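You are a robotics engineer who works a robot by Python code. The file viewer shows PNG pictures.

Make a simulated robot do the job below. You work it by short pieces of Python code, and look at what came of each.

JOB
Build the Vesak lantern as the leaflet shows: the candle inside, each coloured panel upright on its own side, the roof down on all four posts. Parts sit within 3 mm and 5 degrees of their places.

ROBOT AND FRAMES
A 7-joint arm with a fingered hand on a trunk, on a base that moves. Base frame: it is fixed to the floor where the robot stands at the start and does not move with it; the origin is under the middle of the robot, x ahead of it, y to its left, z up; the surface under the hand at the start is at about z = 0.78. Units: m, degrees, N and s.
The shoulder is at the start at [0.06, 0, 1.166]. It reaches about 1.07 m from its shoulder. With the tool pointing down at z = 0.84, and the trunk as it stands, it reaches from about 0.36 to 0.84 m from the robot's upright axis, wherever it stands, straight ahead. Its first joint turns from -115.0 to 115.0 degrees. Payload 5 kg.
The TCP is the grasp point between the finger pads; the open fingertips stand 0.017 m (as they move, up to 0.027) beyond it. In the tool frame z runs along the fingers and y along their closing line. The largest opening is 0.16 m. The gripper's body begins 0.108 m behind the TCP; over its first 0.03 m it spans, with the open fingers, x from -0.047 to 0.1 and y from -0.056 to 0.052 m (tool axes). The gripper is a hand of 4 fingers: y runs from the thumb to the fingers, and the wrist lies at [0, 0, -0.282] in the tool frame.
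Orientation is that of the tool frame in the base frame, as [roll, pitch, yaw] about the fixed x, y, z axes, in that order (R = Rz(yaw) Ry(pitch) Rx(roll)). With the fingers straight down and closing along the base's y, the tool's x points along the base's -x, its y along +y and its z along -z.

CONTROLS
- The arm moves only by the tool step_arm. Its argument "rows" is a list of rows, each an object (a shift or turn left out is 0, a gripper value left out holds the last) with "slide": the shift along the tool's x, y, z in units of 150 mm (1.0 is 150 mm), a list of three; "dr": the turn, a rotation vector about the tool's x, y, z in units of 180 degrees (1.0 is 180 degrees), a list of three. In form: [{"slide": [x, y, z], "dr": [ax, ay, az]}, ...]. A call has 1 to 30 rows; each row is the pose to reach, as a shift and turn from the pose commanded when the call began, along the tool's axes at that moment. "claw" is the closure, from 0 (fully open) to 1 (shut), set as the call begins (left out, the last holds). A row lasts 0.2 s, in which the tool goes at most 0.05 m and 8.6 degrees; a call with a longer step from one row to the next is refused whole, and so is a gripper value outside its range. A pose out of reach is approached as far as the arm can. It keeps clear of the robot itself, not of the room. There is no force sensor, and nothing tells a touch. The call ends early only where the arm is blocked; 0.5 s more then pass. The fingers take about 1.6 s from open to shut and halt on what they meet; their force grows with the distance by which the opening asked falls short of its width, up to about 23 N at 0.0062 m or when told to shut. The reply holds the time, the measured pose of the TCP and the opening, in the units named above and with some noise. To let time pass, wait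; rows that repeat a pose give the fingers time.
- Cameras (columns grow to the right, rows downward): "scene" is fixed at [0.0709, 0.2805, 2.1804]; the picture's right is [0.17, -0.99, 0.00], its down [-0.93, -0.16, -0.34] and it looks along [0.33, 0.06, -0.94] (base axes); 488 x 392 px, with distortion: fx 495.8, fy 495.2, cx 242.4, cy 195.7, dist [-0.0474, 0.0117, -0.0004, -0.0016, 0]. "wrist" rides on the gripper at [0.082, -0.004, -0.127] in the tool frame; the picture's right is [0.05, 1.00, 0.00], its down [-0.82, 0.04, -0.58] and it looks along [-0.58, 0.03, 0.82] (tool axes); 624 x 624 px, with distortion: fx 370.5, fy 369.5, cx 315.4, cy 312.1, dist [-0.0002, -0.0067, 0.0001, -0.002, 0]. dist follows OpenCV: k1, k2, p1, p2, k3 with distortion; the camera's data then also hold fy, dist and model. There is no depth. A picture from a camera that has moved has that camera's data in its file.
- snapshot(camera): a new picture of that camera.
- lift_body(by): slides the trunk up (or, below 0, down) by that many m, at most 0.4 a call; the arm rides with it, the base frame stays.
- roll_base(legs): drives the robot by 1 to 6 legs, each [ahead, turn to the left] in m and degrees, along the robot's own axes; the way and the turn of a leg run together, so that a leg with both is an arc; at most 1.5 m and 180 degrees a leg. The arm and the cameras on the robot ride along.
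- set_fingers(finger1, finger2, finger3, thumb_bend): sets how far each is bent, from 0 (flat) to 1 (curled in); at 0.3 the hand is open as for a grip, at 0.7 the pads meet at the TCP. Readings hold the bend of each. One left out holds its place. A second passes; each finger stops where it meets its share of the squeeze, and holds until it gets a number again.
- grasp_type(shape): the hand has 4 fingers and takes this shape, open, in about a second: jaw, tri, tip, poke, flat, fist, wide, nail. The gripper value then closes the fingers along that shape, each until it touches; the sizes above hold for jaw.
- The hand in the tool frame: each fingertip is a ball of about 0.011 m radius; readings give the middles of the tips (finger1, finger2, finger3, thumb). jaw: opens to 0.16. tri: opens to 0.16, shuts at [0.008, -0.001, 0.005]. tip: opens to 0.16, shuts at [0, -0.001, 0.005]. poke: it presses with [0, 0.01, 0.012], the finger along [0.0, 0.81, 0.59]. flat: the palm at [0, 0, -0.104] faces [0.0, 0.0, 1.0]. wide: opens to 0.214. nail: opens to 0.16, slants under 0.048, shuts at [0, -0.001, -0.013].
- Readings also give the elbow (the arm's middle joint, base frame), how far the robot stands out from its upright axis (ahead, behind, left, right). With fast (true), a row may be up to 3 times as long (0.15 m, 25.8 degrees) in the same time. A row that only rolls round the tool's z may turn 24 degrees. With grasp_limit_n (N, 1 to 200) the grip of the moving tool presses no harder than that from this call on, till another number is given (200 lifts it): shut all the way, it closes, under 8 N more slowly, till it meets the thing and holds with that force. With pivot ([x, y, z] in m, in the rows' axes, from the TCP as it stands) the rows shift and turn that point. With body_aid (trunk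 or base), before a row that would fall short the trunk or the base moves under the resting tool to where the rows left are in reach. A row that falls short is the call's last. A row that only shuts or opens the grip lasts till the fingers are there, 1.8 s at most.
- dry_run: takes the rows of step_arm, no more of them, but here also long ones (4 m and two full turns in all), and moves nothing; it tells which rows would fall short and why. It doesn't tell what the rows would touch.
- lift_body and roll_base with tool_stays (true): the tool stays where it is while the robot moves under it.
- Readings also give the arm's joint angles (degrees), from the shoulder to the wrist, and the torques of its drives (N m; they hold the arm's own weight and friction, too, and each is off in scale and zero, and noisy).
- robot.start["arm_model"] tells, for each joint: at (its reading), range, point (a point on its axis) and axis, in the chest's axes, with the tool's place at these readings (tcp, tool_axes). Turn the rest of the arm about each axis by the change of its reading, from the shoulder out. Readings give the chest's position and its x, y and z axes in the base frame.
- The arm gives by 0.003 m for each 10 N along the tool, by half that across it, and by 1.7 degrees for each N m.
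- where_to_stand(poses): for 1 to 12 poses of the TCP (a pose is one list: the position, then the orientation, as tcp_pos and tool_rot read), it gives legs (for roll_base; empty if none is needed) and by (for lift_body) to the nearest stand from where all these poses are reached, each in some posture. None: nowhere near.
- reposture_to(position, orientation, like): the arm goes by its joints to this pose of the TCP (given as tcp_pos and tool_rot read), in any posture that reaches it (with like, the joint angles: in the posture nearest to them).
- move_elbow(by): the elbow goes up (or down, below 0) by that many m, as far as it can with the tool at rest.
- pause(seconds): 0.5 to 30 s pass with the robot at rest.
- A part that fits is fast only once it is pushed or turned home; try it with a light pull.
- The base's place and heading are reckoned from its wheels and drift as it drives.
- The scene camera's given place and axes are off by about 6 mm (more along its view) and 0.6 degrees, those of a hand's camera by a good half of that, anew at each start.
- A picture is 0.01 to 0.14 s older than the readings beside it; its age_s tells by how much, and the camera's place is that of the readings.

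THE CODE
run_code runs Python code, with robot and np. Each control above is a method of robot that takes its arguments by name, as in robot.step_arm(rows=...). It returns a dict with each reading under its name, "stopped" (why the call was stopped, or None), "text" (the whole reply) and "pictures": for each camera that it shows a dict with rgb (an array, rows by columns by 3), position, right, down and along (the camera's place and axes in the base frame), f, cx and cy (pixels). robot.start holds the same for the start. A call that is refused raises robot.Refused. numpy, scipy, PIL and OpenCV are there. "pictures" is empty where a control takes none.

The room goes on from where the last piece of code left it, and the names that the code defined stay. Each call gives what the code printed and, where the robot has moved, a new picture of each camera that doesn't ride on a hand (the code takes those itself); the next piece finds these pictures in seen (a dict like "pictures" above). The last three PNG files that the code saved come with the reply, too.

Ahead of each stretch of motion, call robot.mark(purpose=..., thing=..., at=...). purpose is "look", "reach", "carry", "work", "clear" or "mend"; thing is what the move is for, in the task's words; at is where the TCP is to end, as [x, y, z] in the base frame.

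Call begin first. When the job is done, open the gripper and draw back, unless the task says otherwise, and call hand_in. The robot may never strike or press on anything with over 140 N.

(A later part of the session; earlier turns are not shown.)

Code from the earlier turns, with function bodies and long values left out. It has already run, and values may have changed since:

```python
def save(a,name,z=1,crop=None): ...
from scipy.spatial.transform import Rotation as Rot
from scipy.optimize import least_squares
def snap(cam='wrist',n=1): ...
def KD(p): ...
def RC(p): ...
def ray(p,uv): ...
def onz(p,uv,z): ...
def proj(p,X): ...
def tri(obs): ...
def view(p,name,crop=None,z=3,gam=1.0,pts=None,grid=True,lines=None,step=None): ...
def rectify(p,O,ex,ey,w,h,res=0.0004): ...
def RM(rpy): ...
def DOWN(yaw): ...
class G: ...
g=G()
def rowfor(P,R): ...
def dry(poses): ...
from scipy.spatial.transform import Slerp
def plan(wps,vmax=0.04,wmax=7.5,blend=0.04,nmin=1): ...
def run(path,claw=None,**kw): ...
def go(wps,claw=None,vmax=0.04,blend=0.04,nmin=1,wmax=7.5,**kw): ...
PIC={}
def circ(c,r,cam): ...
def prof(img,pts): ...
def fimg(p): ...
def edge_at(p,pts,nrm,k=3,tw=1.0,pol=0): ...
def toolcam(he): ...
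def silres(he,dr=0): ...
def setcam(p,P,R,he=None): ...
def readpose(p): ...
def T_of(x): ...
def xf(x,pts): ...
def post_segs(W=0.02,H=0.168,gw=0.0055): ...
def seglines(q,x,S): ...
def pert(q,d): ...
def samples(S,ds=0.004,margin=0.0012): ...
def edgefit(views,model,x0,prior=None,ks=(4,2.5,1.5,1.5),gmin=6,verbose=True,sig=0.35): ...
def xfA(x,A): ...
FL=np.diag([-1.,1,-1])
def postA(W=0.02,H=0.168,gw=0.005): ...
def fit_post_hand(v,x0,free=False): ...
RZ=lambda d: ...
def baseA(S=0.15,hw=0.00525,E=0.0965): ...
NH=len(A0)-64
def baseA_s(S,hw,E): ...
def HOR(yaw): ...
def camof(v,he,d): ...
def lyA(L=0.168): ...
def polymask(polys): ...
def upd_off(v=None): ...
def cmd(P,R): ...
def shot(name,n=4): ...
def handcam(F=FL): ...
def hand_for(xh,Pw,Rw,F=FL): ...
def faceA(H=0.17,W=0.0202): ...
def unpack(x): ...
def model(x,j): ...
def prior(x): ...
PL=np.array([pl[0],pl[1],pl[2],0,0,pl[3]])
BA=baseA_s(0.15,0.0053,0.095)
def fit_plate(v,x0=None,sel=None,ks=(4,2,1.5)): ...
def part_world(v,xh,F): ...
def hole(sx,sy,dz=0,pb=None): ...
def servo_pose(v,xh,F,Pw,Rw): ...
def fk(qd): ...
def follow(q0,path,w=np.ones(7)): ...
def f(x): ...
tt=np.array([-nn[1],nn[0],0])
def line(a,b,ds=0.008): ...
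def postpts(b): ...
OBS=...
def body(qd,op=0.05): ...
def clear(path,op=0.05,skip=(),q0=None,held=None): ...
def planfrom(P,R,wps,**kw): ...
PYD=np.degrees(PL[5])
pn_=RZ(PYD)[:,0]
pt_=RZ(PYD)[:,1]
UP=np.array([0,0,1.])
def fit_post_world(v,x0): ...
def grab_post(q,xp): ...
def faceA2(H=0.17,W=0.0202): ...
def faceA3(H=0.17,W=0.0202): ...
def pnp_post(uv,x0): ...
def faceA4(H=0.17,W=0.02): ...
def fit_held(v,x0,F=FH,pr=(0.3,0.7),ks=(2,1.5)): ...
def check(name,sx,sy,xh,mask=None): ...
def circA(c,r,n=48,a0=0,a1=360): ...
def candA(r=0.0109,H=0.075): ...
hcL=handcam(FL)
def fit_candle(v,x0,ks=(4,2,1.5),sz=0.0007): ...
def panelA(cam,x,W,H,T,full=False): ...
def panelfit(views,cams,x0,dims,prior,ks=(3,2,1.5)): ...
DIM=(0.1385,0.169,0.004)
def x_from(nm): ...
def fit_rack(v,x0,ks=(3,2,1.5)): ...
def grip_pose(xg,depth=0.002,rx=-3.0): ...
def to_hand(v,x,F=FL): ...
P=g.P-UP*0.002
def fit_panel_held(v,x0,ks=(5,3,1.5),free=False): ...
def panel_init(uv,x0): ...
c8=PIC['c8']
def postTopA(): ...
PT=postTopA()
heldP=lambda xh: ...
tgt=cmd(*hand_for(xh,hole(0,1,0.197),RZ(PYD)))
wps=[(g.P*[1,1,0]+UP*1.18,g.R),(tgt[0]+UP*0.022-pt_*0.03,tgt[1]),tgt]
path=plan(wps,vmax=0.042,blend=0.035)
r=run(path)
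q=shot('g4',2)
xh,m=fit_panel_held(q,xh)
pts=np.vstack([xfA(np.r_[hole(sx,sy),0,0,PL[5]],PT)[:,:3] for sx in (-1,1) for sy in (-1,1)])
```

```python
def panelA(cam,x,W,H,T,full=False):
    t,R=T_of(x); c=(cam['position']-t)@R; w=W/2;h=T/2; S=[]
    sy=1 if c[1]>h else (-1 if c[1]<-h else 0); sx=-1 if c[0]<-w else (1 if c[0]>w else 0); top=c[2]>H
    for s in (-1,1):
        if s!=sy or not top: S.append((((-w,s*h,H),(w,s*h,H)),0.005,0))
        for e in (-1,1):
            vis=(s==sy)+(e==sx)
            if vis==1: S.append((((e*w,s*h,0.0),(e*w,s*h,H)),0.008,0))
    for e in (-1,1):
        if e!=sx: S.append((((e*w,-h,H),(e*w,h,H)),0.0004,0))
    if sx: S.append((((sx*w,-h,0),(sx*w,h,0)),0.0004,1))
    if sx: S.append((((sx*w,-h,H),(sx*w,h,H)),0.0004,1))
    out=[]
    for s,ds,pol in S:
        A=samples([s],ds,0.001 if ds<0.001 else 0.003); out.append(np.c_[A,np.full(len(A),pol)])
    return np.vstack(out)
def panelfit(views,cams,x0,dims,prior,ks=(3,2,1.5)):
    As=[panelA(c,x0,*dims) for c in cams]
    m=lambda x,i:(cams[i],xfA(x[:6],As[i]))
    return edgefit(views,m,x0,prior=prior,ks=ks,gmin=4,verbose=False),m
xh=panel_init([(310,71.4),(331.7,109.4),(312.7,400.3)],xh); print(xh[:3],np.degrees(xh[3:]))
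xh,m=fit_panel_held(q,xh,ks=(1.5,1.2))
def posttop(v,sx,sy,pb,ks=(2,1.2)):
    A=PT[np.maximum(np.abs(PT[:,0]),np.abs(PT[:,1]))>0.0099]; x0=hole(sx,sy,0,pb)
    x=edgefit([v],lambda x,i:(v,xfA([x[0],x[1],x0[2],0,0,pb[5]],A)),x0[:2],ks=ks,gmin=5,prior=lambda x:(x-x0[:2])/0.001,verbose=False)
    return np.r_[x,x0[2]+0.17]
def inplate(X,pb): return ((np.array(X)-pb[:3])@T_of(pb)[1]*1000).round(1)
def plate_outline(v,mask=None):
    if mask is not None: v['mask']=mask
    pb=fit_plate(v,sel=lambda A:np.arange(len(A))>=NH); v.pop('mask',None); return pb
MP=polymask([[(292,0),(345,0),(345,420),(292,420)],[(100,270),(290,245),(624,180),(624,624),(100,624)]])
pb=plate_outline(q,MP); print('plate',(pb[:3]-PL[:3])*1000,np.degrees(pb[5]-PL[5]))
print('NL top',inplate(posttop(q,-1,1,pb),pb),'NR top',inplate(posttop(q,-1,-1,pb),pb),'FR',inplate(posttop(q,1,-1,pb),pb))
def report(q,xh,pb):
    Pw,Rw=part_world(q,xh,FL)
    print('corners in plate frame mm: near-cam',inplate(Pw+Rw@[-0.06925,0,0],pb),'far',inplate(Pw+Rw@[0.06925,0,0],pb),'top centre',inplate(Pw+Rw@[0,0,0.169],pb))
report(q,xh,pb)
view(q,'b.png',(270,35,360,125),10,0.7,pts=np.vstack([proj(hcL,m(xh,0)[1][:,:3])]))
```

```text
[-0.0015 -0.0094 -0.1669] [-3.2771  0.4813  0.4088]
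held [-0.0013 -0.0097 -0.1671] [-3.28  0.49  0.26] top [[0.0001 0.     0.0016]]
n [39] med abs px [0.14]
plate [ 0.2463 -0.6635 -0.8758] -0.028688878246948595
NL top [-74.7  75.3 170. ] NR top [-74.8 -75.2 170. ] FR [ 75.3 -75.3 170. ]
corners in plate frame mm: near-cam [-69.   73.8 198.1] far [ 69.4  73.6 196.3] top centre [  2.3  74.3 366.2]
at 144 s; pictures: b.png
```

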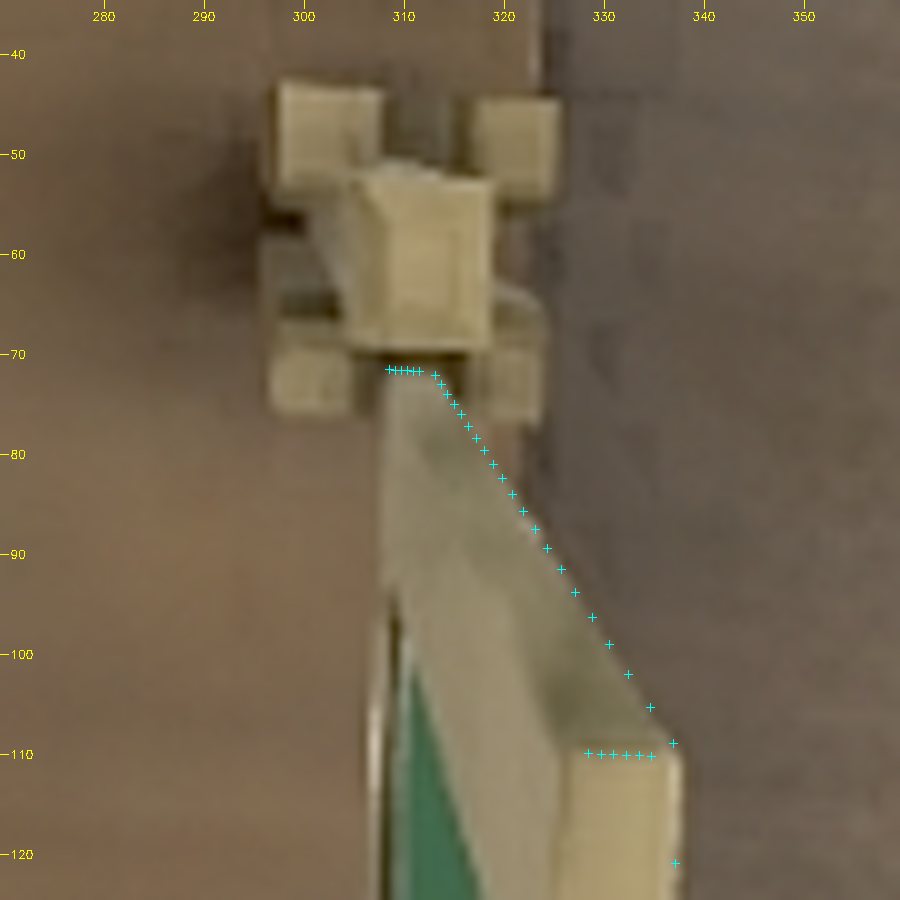

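```python
RWp=RZ(np.degrees(pb[5]))
r=go([servo_pose(q,xh,FL,hole(0,1,0.192,pb),RWp),servo_pose(q,xh,FL,hole(0,1,0.174,pb),RWp)],vmax=0.007,blend=0.004,wmax=1)
def pcheck(name,xh,sx=None,sy=None,mask=None,crop=(270,40,360,130)):
    q=shot(name,2); xh,m=fit_panel_held(q,xh,ks=(2,1.3))
    pb=plate_outline(q,mask or MP); print('plate',((pb[:3]-PL[:3])*1000).round(1),g.last['joint torques'])
    if sx: print('post top',inplate(posttop(q,sx,sy,pb),pb))
    report(q,xh,pb)
    view(q,name+'.png',crop,8,0.7,pts=proj(hcL,m(xh,0)[1][:,:3]))
    return q,xh,pb
q,xh,pb=pcheck('g5',xh,-1,1)
```

```text
t 145.2 cmd [0.4403 0.6556 1.1428] err mm [-1.3  3.2  0.3] deg [-0.11  0.24 -0.21] w 0.0001 stopped None
g5 at [0.439  0.6581 1.1428] off mm [-1.3  2.5 -0. ] deg [-0.14  0.26 -0.21]
held [-0.002  -0.01   -0.1667] [-3.38  0.72  0.29] top [[ 0.0001 -0.      0.002 ]]
n [38] med abs px [0.12]
plate [ 0.5  1.9 -0.7] [1.5, -23.54, 2.38, -13.78, 0.62, 0.0, 0.14]
post top [-75.   74.7 170. ]
corners in plate frame mm: near-cam [-72.8  73.9 175.1] far [ 65.7  73.8 174. ] top centre [ -2.3  74.5 343.5]
at 145 s; pictures: scene, g5.png
```

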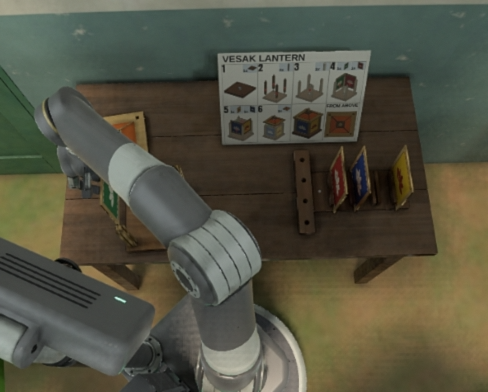

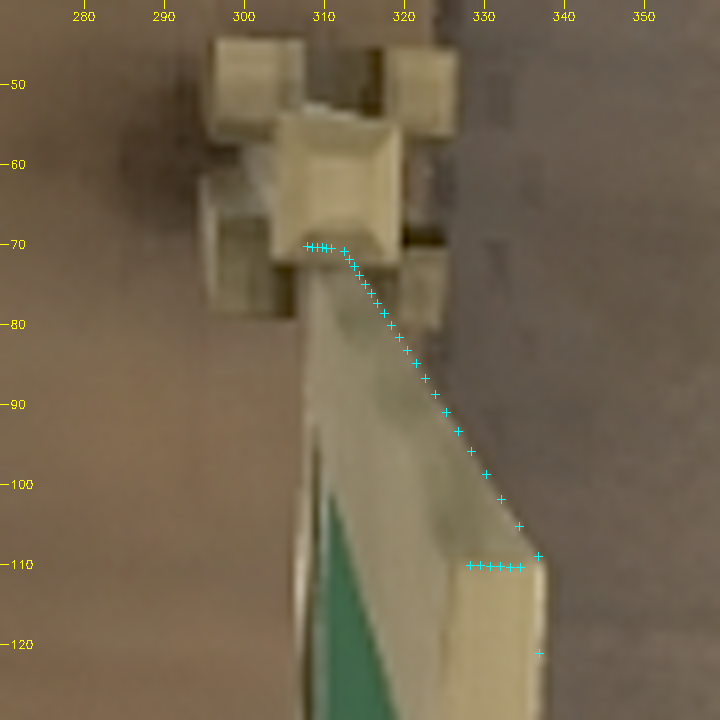

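```python
d=pn_*0.0018+pt_*0.0009
r=go([(g.P+d,g.R),(g.P+d-UP*0.025,g.R)],vmax=0.007,blend=0.002)
q,xh,pb=pcheck('g6',xh,-1,1)
view(q,'a.png',(200,20,450,420),3,0.7)
```

```text
t 146.6 cmd [0.4418 0.6569 1.1178] err mm [-0.1  1.6  0.8] deg [-0.33  0.29 -0.21] w 0.0001 stopped None
g6 at [0.4416 0.6585 1.1183] off mm [-0.2  1.6  0.4] deg [-0.25  0.29 -0.17]
held [ 0.001  -0.0093 -0.1671] [-3.14 -0.33  0.11] top [[ 0.0001 -0.      0.0016]]
n [39] med abs px [0.12]
plate [ 0.9 -0.5 -0.8] [1.9, -24.45, 2.55, -13.24, 0.52, -0.09, 0.14]
post top [-74.8  75.3 170. ]
corners in plate frame mm: near-cam [-67.1  76.7 149.1] far [ 71.4  76.2 150.4] top centre [  0.5  76.7 318.7]
at 147 s; pictures: scene, g6.png, a.png
```

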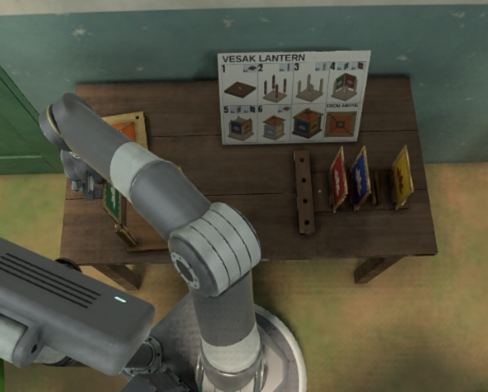

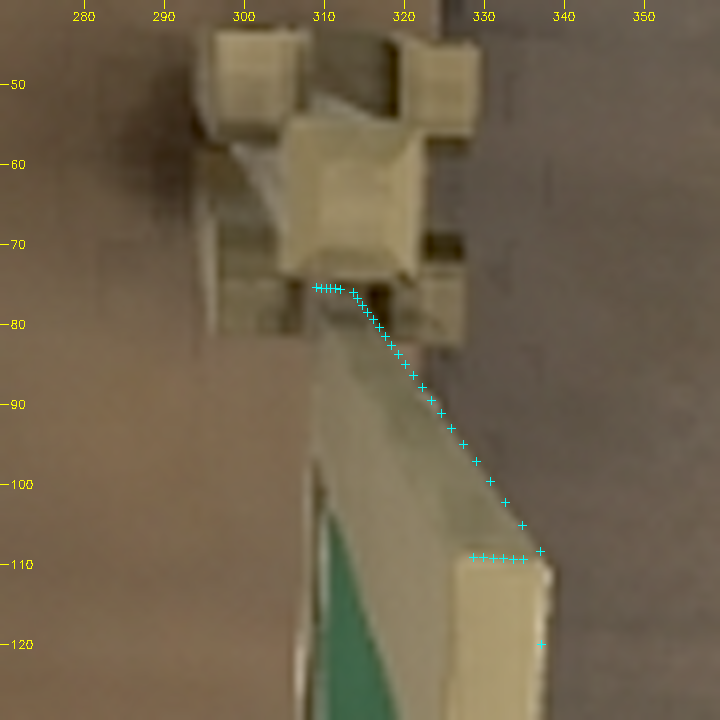

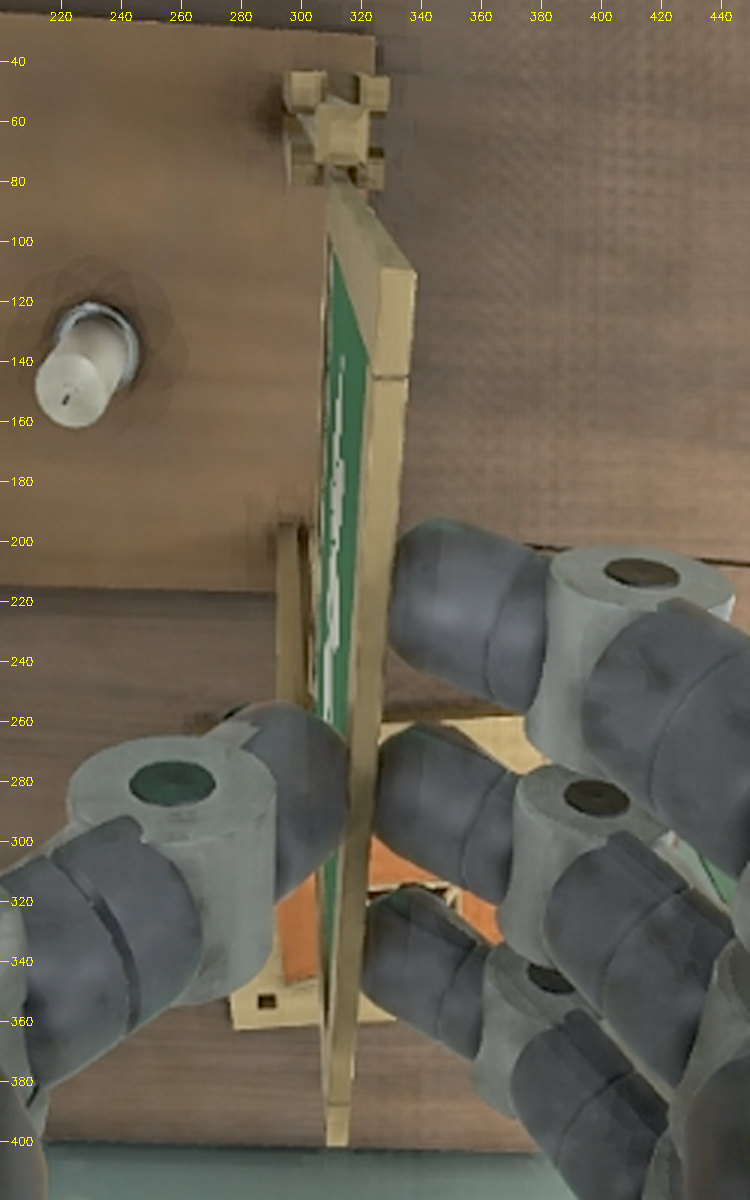

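```python
d=-pn_*0.0003-pt_*0.0013
r=go([(g.P+d-UP*0.02,g.R),(g.P+d-UP*0.135,g.R)],vmax=0.02,blend=0.01)
MP2=polymask([[(280,0),(350,0),(345,420),(292,420)],[(100,270),(290,245),(624,180),(624,624),(100,624)]])
q,xh,pb=pcheck('g7',xh,None,None,MP2,crop=(260,30,400,170))
view(q,'a.png',None,2,0.7)
```

```text
t 148.8 cmd [0.4418 0.6556 0.9828] err mm [-1.6  1.9 -0.9] deg [ 0.1   0.19 -0.11] w 0.0001 stopped None
g7 at [0.4412 0.6564 0.9813] off mm [-0.6  0.8 -1.5] deg [ 0.11  0.19 -0.14]
held [ 0.0002 -0.0104 -0.1675] [-3.5   0.09  0.21] top [[ 0.0005 -0.0001  0.0012]]
n [25] med abs px [0.09]
plate [0.3 0.7 0. ] [0.9, -29.42, 2.91, -11.87, 0.37, -0.24, 0.09]
corners in plate frame mm: near-cam [-68.1  73.1  11.1] far [70.4 73.1 11.9] top centre [  0.2  73.4 180.5]
at 149 s; pictures: scene, g7.png, a.png
```

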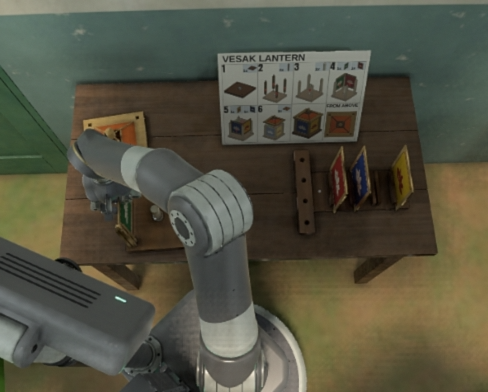

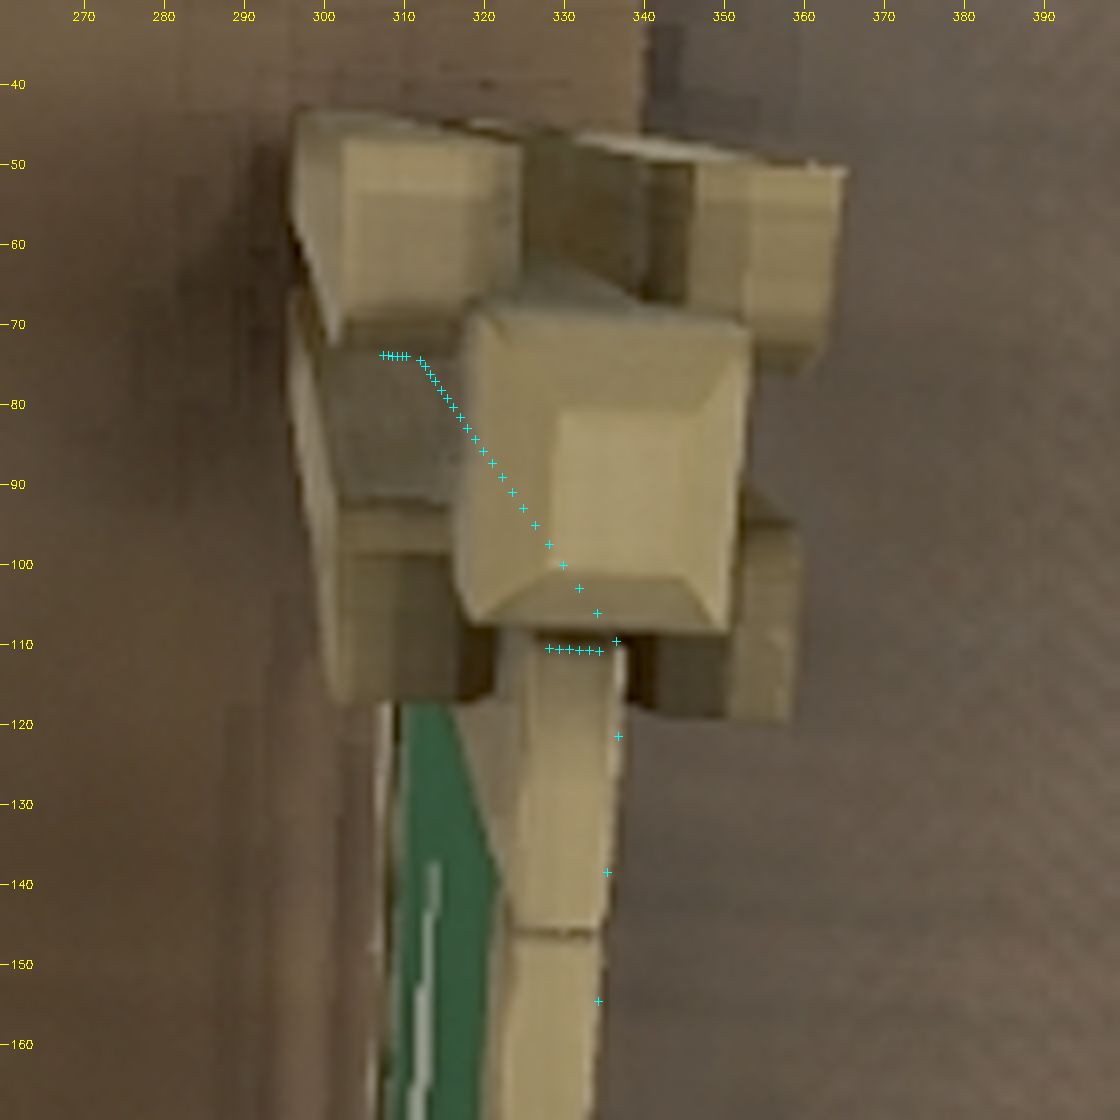

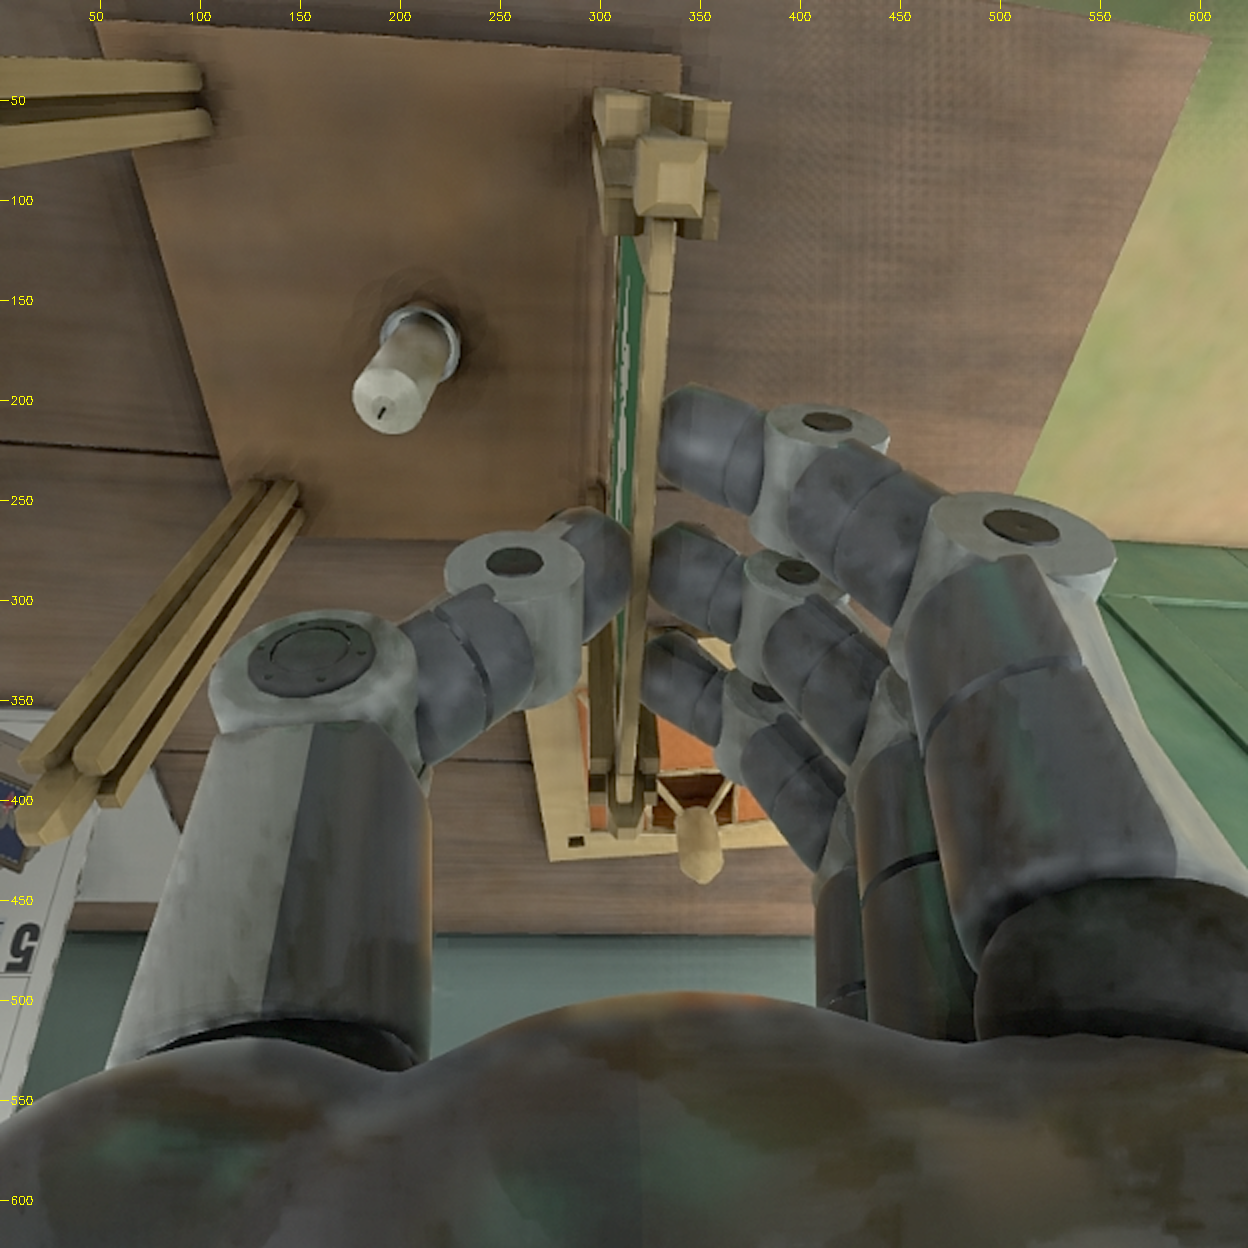

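```python
r=go([(g.P+pt_*0.0012-UP*0.0125,g.R)],vmax=0.007)
q,xh,pb=pcheck('g8',xh,None,None,MP2,crop=(260,30,400,170))
robot.mark(purpose='clear',thing='green panel',at=(g.P+UP*0.06).round(3).tolist())
r=run([(g.P,g.R)]*2,claw=0.875); print(r['fingertips'])
q=shot('g9',2)
view(q,'a.png',(200,30,450,450),3,0.7)
```

```text
t 150.1 cmd [0.4416 0.6567 0.9703] err mm [-1.3  2.  -0.6] deg [ 0.1   0.19 -0.11] w 0.0001 stopped None
g8 at [0.4409 0.6581 0.97  ] off mm [-0.7  1.4 -0.3] deg [ 0.08  0.17 -0.08]
held [ 0.0001 -0.0112 -0.1673] [-3.81 -0.09  0.83] top [[-0.0002 -0.      0.0013]]
n [25] med abs px [0.06]
plate [ 0.1  1.2 -0. ] [1.59, -28.89, 4.09, -11.39, 0.48, 0.01, 0.18]
corners in plate frame mm: near-cam [-67.8  72.8  -0.3] far [70.7 74.   0.9] top centre [ -0.   74.7 169.3]
t 151.4 cmd [0.4416 0.6567 0.9703] err mm [-1.2  2.2 -0.6] deg [ 0.13  0.09 -0.11] w 0.0198 stopped None
[[0.0299, 0.0205, 0.0061], [0.0, 0.0203, 0.0055], [-0.0296, 0.0198, 0.0055], [0.0004, -0.0234, 0.0039]]
g9 at [0.4409 0.6583 0.97  ] off mm [-0.6  1.6 -0.3] deg [ 0.11  0.12 -0.06]
at 151 s; pictures: scene, g8.png, a.png
```

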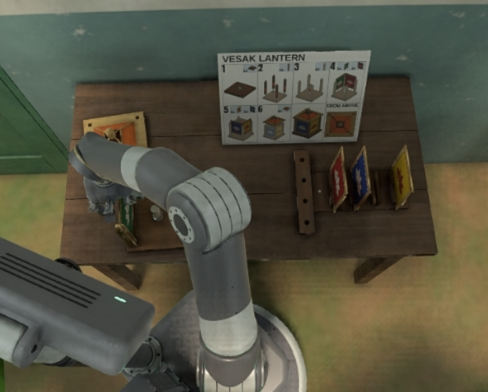

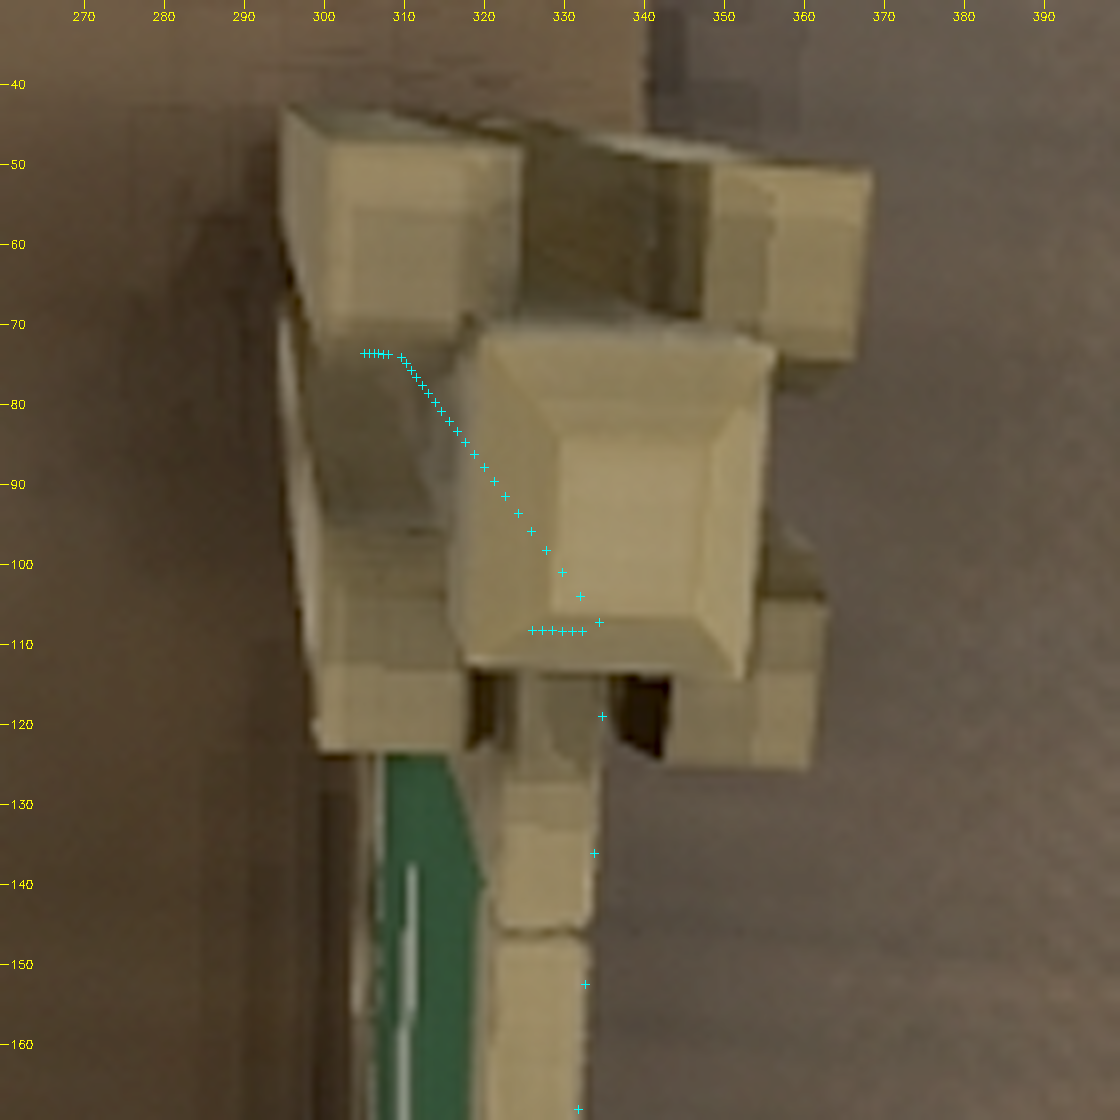

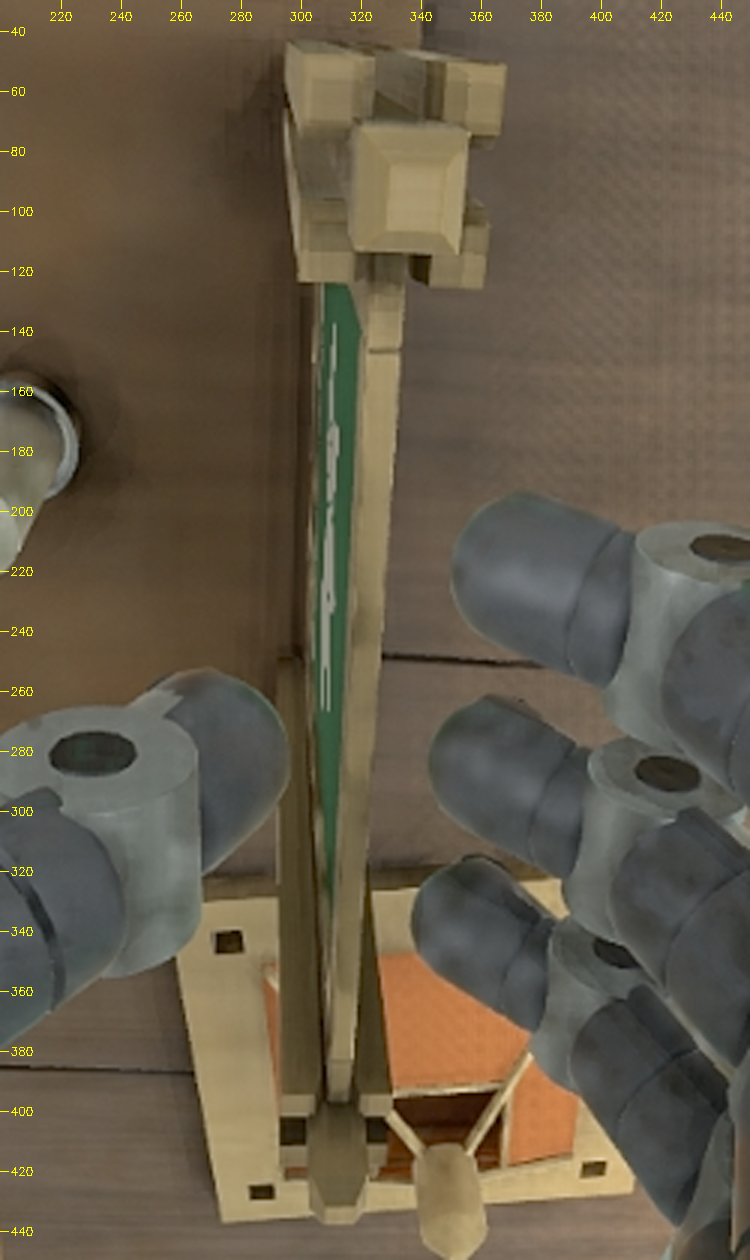

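```python
OBS['greenL']=np.vstack([line(hole(-0.9,1,z),hole(0.9,1,z)) for z in np.arange(0,0.171,0.017)])
def to_panel(nm,name):
    x0=x_from(nm); P,R=grip_pose(x0)
    g.off=np.array([-0.0015,0.001,-0.002]); g.offR=Rot.from_rotvec(np.radians([0.05,0.12,0.15])).as_matrix()
    robot.mark(purpose='reach',thing=nm+' panel',at=P.round(3).tolist())
    H_=cmd(P+UP*0.038,R)
    wps=[(g.P*[1,1,0]+UP*1.045,g.R),(H_[0]*[1,1,0]+UP*1.04+tt*0.02,H_[1]),H_]
    path=plan(wps,vmax=0.045,blend=0.035,wmax=8); clear(path,op=0.02)
    r=run(path); print(r['joint angles'])
    q=shot(name,2); x,m=fit_rack(q,x0); print('top',xf(x,[0,0,0.169]),'was',xf(x0,[0,0,0.169]),np.degrees(x[3:]))
    view(q,'a.png',(200,40,460,400),3.3,0.7,pts=proj(q,m(x,0)[1][:,:3]))
    return q,x
q,xg=to_panel('red','r1')
```

```text
18 rows; {'FL': (0.025, 'fing', 0), 'red': (0.019, 'fing', 17), 'blue': (0.034, 'fing', 17), 'NL': (0.023, 'fing', 0), 'NR': (0.057, 'fing', 5), 'FR': (0.041, 'fing', 6), 'greenL': (0.005, 'fing', 0), 'axis': (0.417, 0)}
  end q [   8.   37.   30.   91.  -37.   68. -128.] elbow [0.283 0.131 1.454] limit margin [ 68.  34. 100.  31. 126.  92.  43.]
t 155.5 cmd [0.6274 0.0882 0.9926] err mm [-1.9  2.8 -1.8] deg [0.31 0.37 0.05] w 0.0199 stopped None
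[8.5, 37.4, 30.6, 91.7, -36.8, 68.1, -127.8]
r1 at [0.6259 0.0903 0.9905] off mm [-1.5  2.1 -2. ] deg [0.31 0.29 0.03]
top [[0.6264 0.0876 0.9549]] was [[0.6261 0.0879 0.9545]] [ 2.4276  0.3733 10.9173]
at 155 s; pictures: scene, a.png
```

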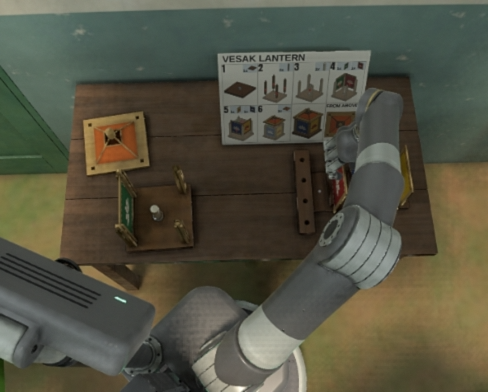

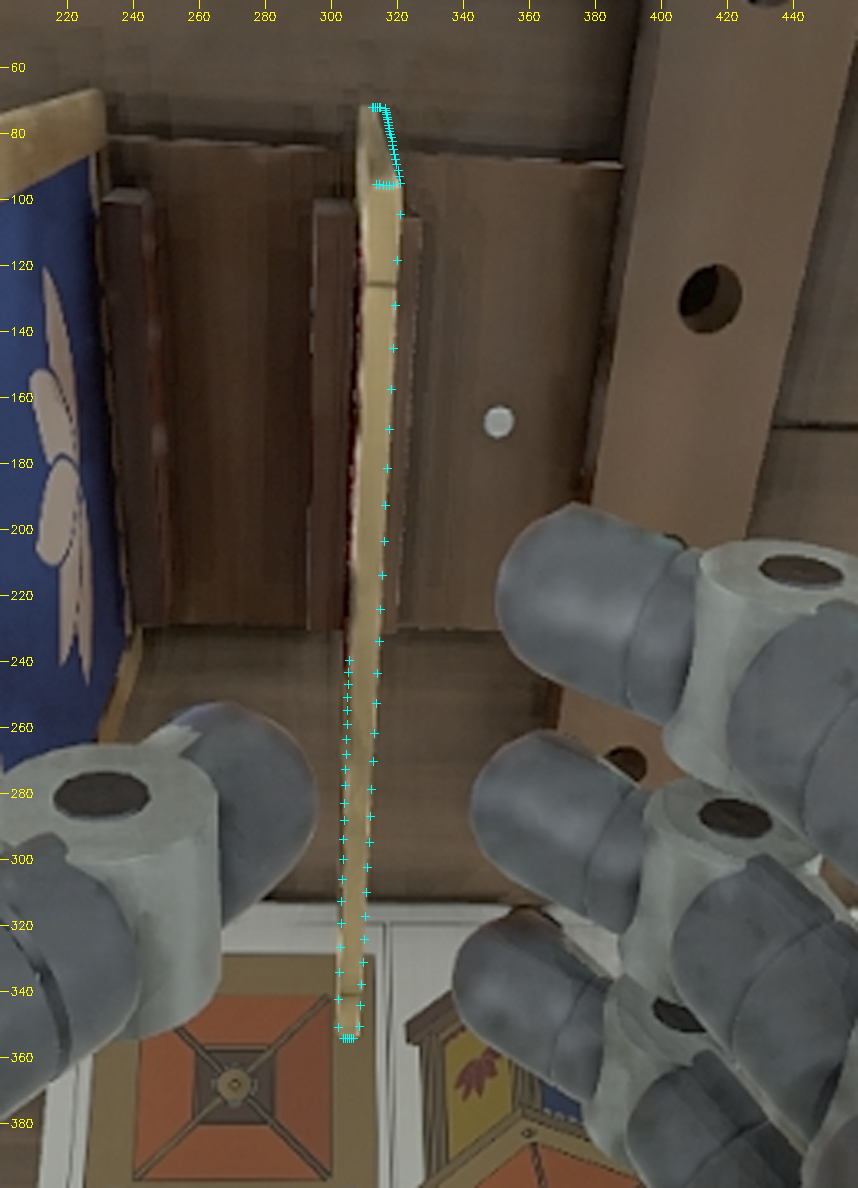

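```python
def grip_pose(xg,depth=0.0025,rx=-3.2):
    top=xf(xg,[0,0,0.169])[0]; Rhand=RZ(np.degrees(xg[5]))@Rot.from_euler('x',-rx,degrees=True).as_matrix()
    return top-Rhand@np.array([0,-0.0003,depth]),Rhand@FL
def pick_panel(q,xg,name):
    P,R=grip_pose(xg); r=go([cmd(P,R)],vmax=0.016)
    q=shot(name,1); xg2,m=fit_rack(q,xg); xh=to_hand(q,xg2); top=xf(xh,[0,0,0.169])[0]; print('top in hand',top,np.degrees(xh[3:]))
    assert abs(top[1])<0.004 and -0.003<top[2]<0.007
    P=g.P-UP*np.clip(0.0025-top[2],-0.002,0.004)
    r=run([(P,g.R)]*4,claw=1.0); print(r['fingertips'])
    q=shot(name+'c',1); view(q,'a.png',(200,40,460,420),3.2,0.7)
    return q
q=pick_panel(q,xg,'r2')
XH0=np.r_[0,-0.0097,-0.1665,np.radians([-3.3,0,0.2])]
del OBS['red']
g.off=np.array([-0.0012,0.0015,0.0]); g.offR=Rot.from_rotvec(np.radians([0.1,0.15,-0.1])).as_matrix()
RWr=RZ(PYD-90)
tgt=cmd(*hand_for(XH0,hole(1,0,0.197),RWr))
a=g.P*[1,1,0]+UP*1.17
wps=[(g.P+UP*0.04,g.R),(a+tt*0.03,g.R),(tgt[0]+UP*0.022-pt_*0.03,Slerp([0,1],Rot.from_matrix([g.R,tgt[1]]))([0.97]).as_matrix()[0]),tgt]
path=plan(wps,vmax=0.042,blend=0.035,wmax=8); clear(path,op=0.004,held=heldP(XH0)); print(dry(path)[:60])
```

```text
t 156.7 cmd [0.6278 0.0859 0.9545] err mm [-1.9  0.5 -0.7] deg [ 0.37  0.51 -0.29] w 0.0199 stopped None
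r2 at [0.6259 0.0862 0.9537] off mm [-1.9  0.3 -0.8] deg [ 0.28  0.43 -0.31]
top in hand [0.0009 0.0006 0.0014] [-1.0313 -0.3812  0.4814]
t 158.0 cmd [0.6278 0.0859 0.9534] err mm [-1.8  0.6 -0.8] deg [ 0.39  0.41 -0.29] w 0.0011 stopped None
[[0.0302, 0.0098, 0.0057], [0.0, 0.0095, 0.0068], [-0.0301, 0.011, 0.0057], [-0.0002, -0.0128, 0.0039]]
r2c at [0.6268 0.0867 0.9523] off mm [-1.   0.8 -1.1] deg [ 0.28  0.37 -0.31]
20 rows; {'FL': (0.01, 'held', 19), 'blue': (0.013, 'fing', 0), 'FR': (0.012, 'held', 19), 'greenL': (0.027, 'held', 19), 'table': (0.012, 'held', 0), 'axis': (0.49, 11)}
  end q [-39.  19.  39.  92. -38.  84.   7.] elbow [0.233 0.332 1.523] limit margin [ 73.  29. 108.  49. 126.  72.  34.]
every row is in reach
fingertips at the last pose, as now be
at 158 s; pictures: scene, a.png
```

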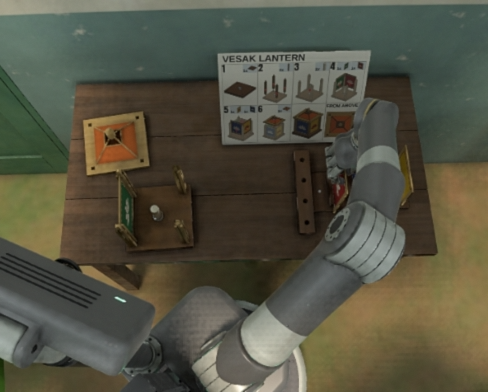

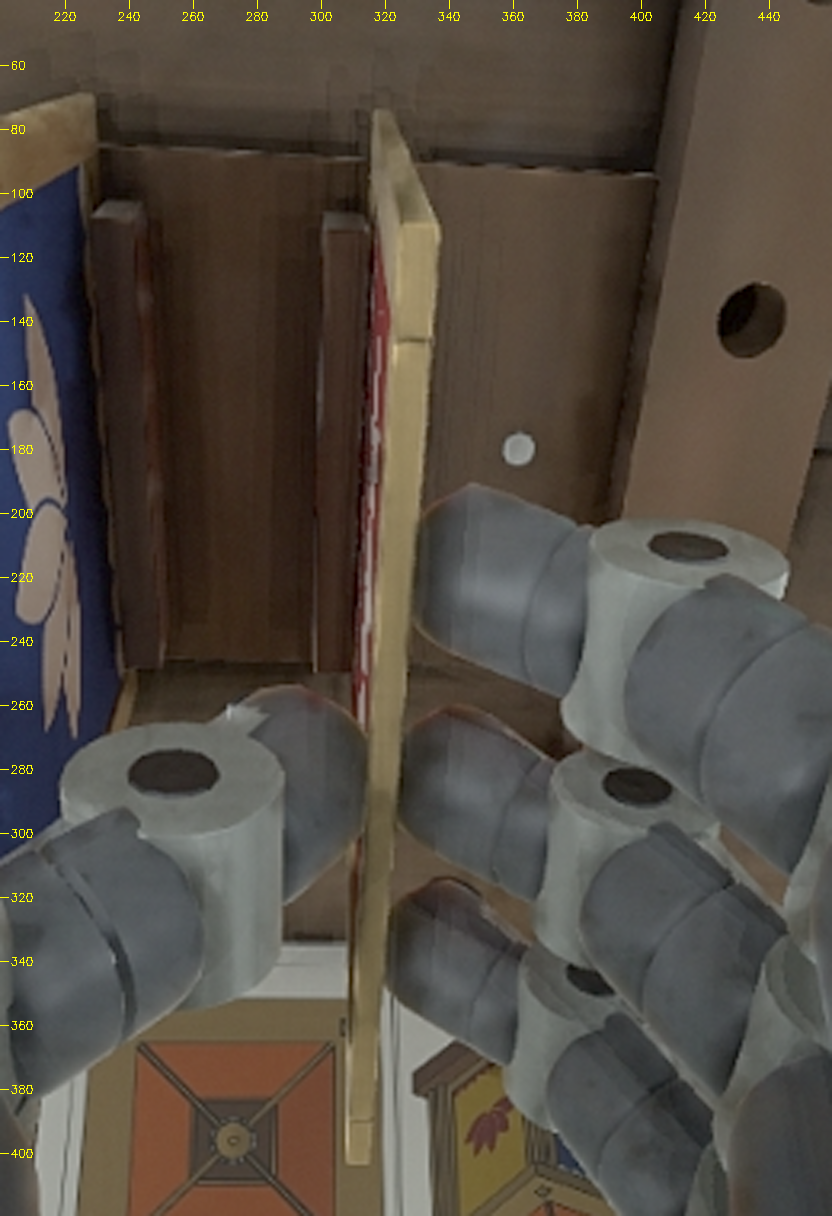

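```python
robot.mark(purpose='carry',thing='red panel',at=hole(1,0,0.167).round(3).tolist())
r=run(path); print(r['joint angles'],r['fingertips'])
q=shot('r3',2); xh,m=fit_panel_held(q,XH0+[0,0.002,0,0.012,0,0],ks=(4,2,1.5))
pts=np.vstack([xfA(np.r_[hole(sx,sy),0,0,PL[5]],PT)[:,:3] for sx in (-1,1) for sy in (-1,1)])
view(q,'a.png',(60,0,460,420),3,0.7,pts=np.vstack([proj(q,pts)[::2],proj(q,xfA(PL,BA)[NH:,:3]),proj(hcL,m(xh,0)[1][::2,:3])]))
view(q,'b.png',(270,35,360,125),10,0.7,pts=np.vstack([proj(hcL,m(xh,0)[1][:,:3])]))
pb=plate_outline(q,MP); print('plate',(pb[:3]-PL[:3])*1000,np.degrees(pb[5]-PL[5]))
print('FL top',inplate(posttop(q,1,1,pb),pb),'NL',inplate(posttop(q,-1,1,pb),pb),'NR',inplate(posttop(q,-1,-1,pb),pb)); report(q,xh,pb)
```

```text
t 162.5 cmd [0.5327 0.6006 1.1658] err mm [-1.6  3.2 -0.2] deg [0.08 0.25 0.25] w 0.0023 stopped None
[-40.1, 18.9, 37.7, 92.2, -37.6, 83.3, 7.0] [[0.0302, 0.0098, 0.0057], [0.0, 0.0095, 0.0068], [-0.0298, 0.0095, 0.0067], [-0.0002, -0.0128, 0.0039]]
r3 at [0.5313 0.6031 1.1657] off mm [-1.4  2.5 -0.1] deg [0.09 0.25 0.29]
held [ 0.0015 -0.0095 -0.1652] [-3.32 -0.42  0.15] top [[0.0003 0.0003 0.0035]]
n [39] med abs px [0.11]
plate [-0.0977  1.0981 -0.9934] 0.08290594535739508
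FL top [ 75.   75.2 170. ] NL [-75.  75. 170.] NR [-74.8 -74.9 170. ]
corners in plate frame mm: near-cam [ 74.4  67.6 198.7] far [ 75.1 -70.9 199.7] top centre [ 75.1  -0.5 368.2]
at 163 s; pictures: scene, a.png, b.png
```

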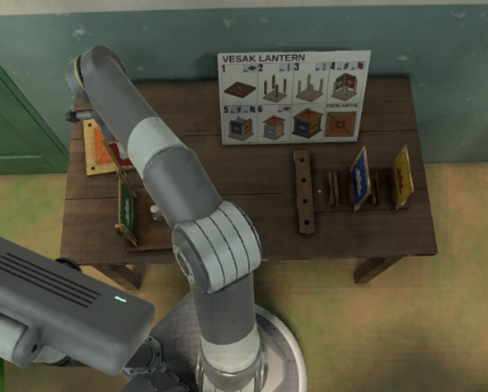

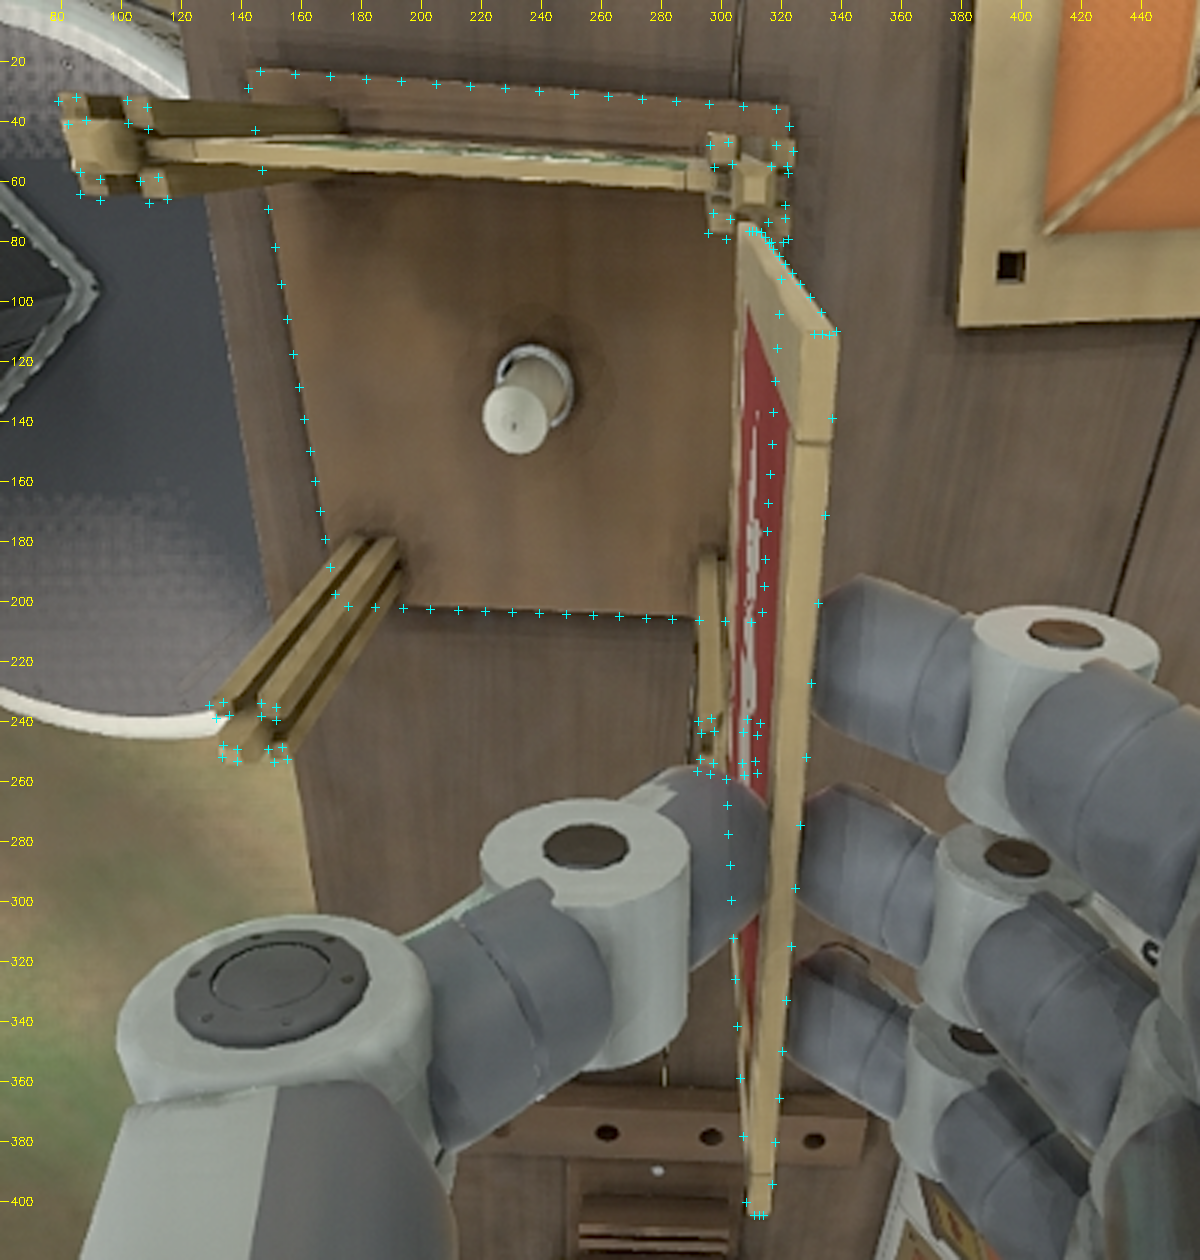

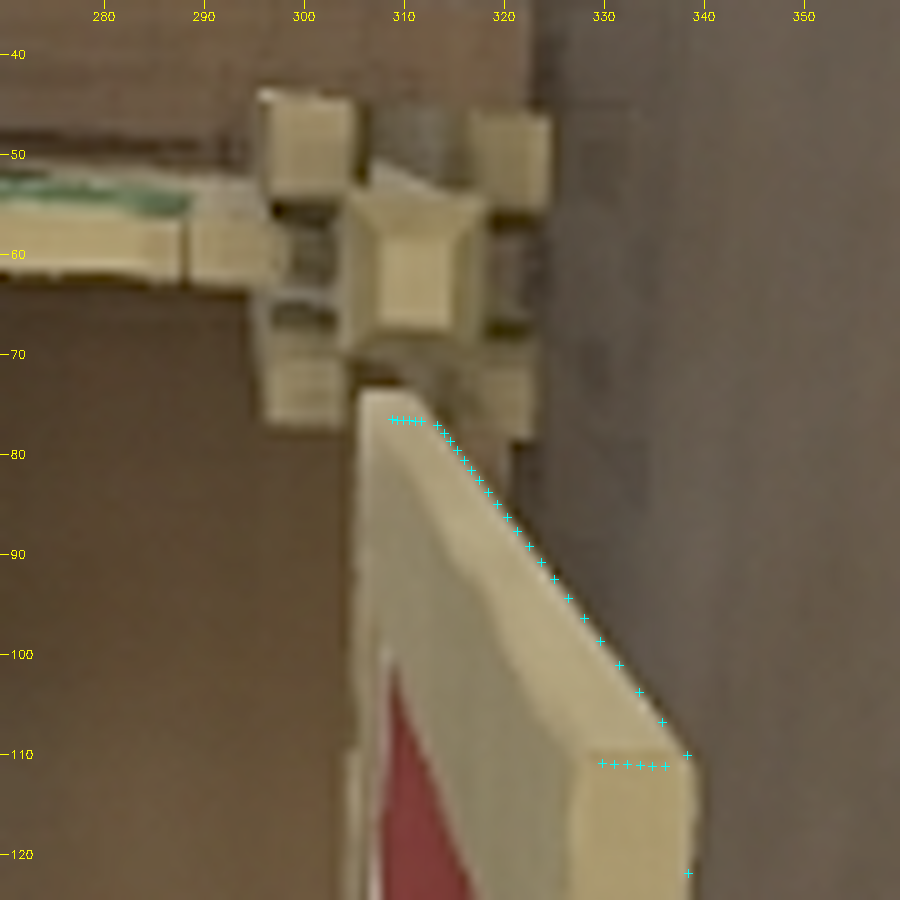

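```python
xh=panel_init([(308.2,73.6),(333,109.7),(312.7,404.7)],xh); print(xh[:3],np.degrees(xh[3:]))
xh,m=fit_panel_held(q,xh,ks=(1.5,1.2)); report(q,xh,pb)
view(q,'b.png',(270,35,360,125),10,0.7,pts=np.vstack([proj(hcL,m(xh,0)[1][:,:3])]))
view(q,'a.png',(280,340,350,415),10,0.7,pts=np.vstack([proj(hcL,m(xh,0)[1][:,:3])]))
```

```text
[-0.0002 -0.0107 -0.1642] [-3.7763 -0.0319  0.2687]
held [-0.0002 -0.0107 -0.1644] [-3.73  0.07  0.29] top [[0.     0.0003 0.0043]]
corners in plate frame mm: near-cam [ 73.   69.3 200.1] far [ 74.  -69.2 199.9] top centre [ 75.   -0.2 369. ]
at 163 s; pictures: b.png, a.png
```

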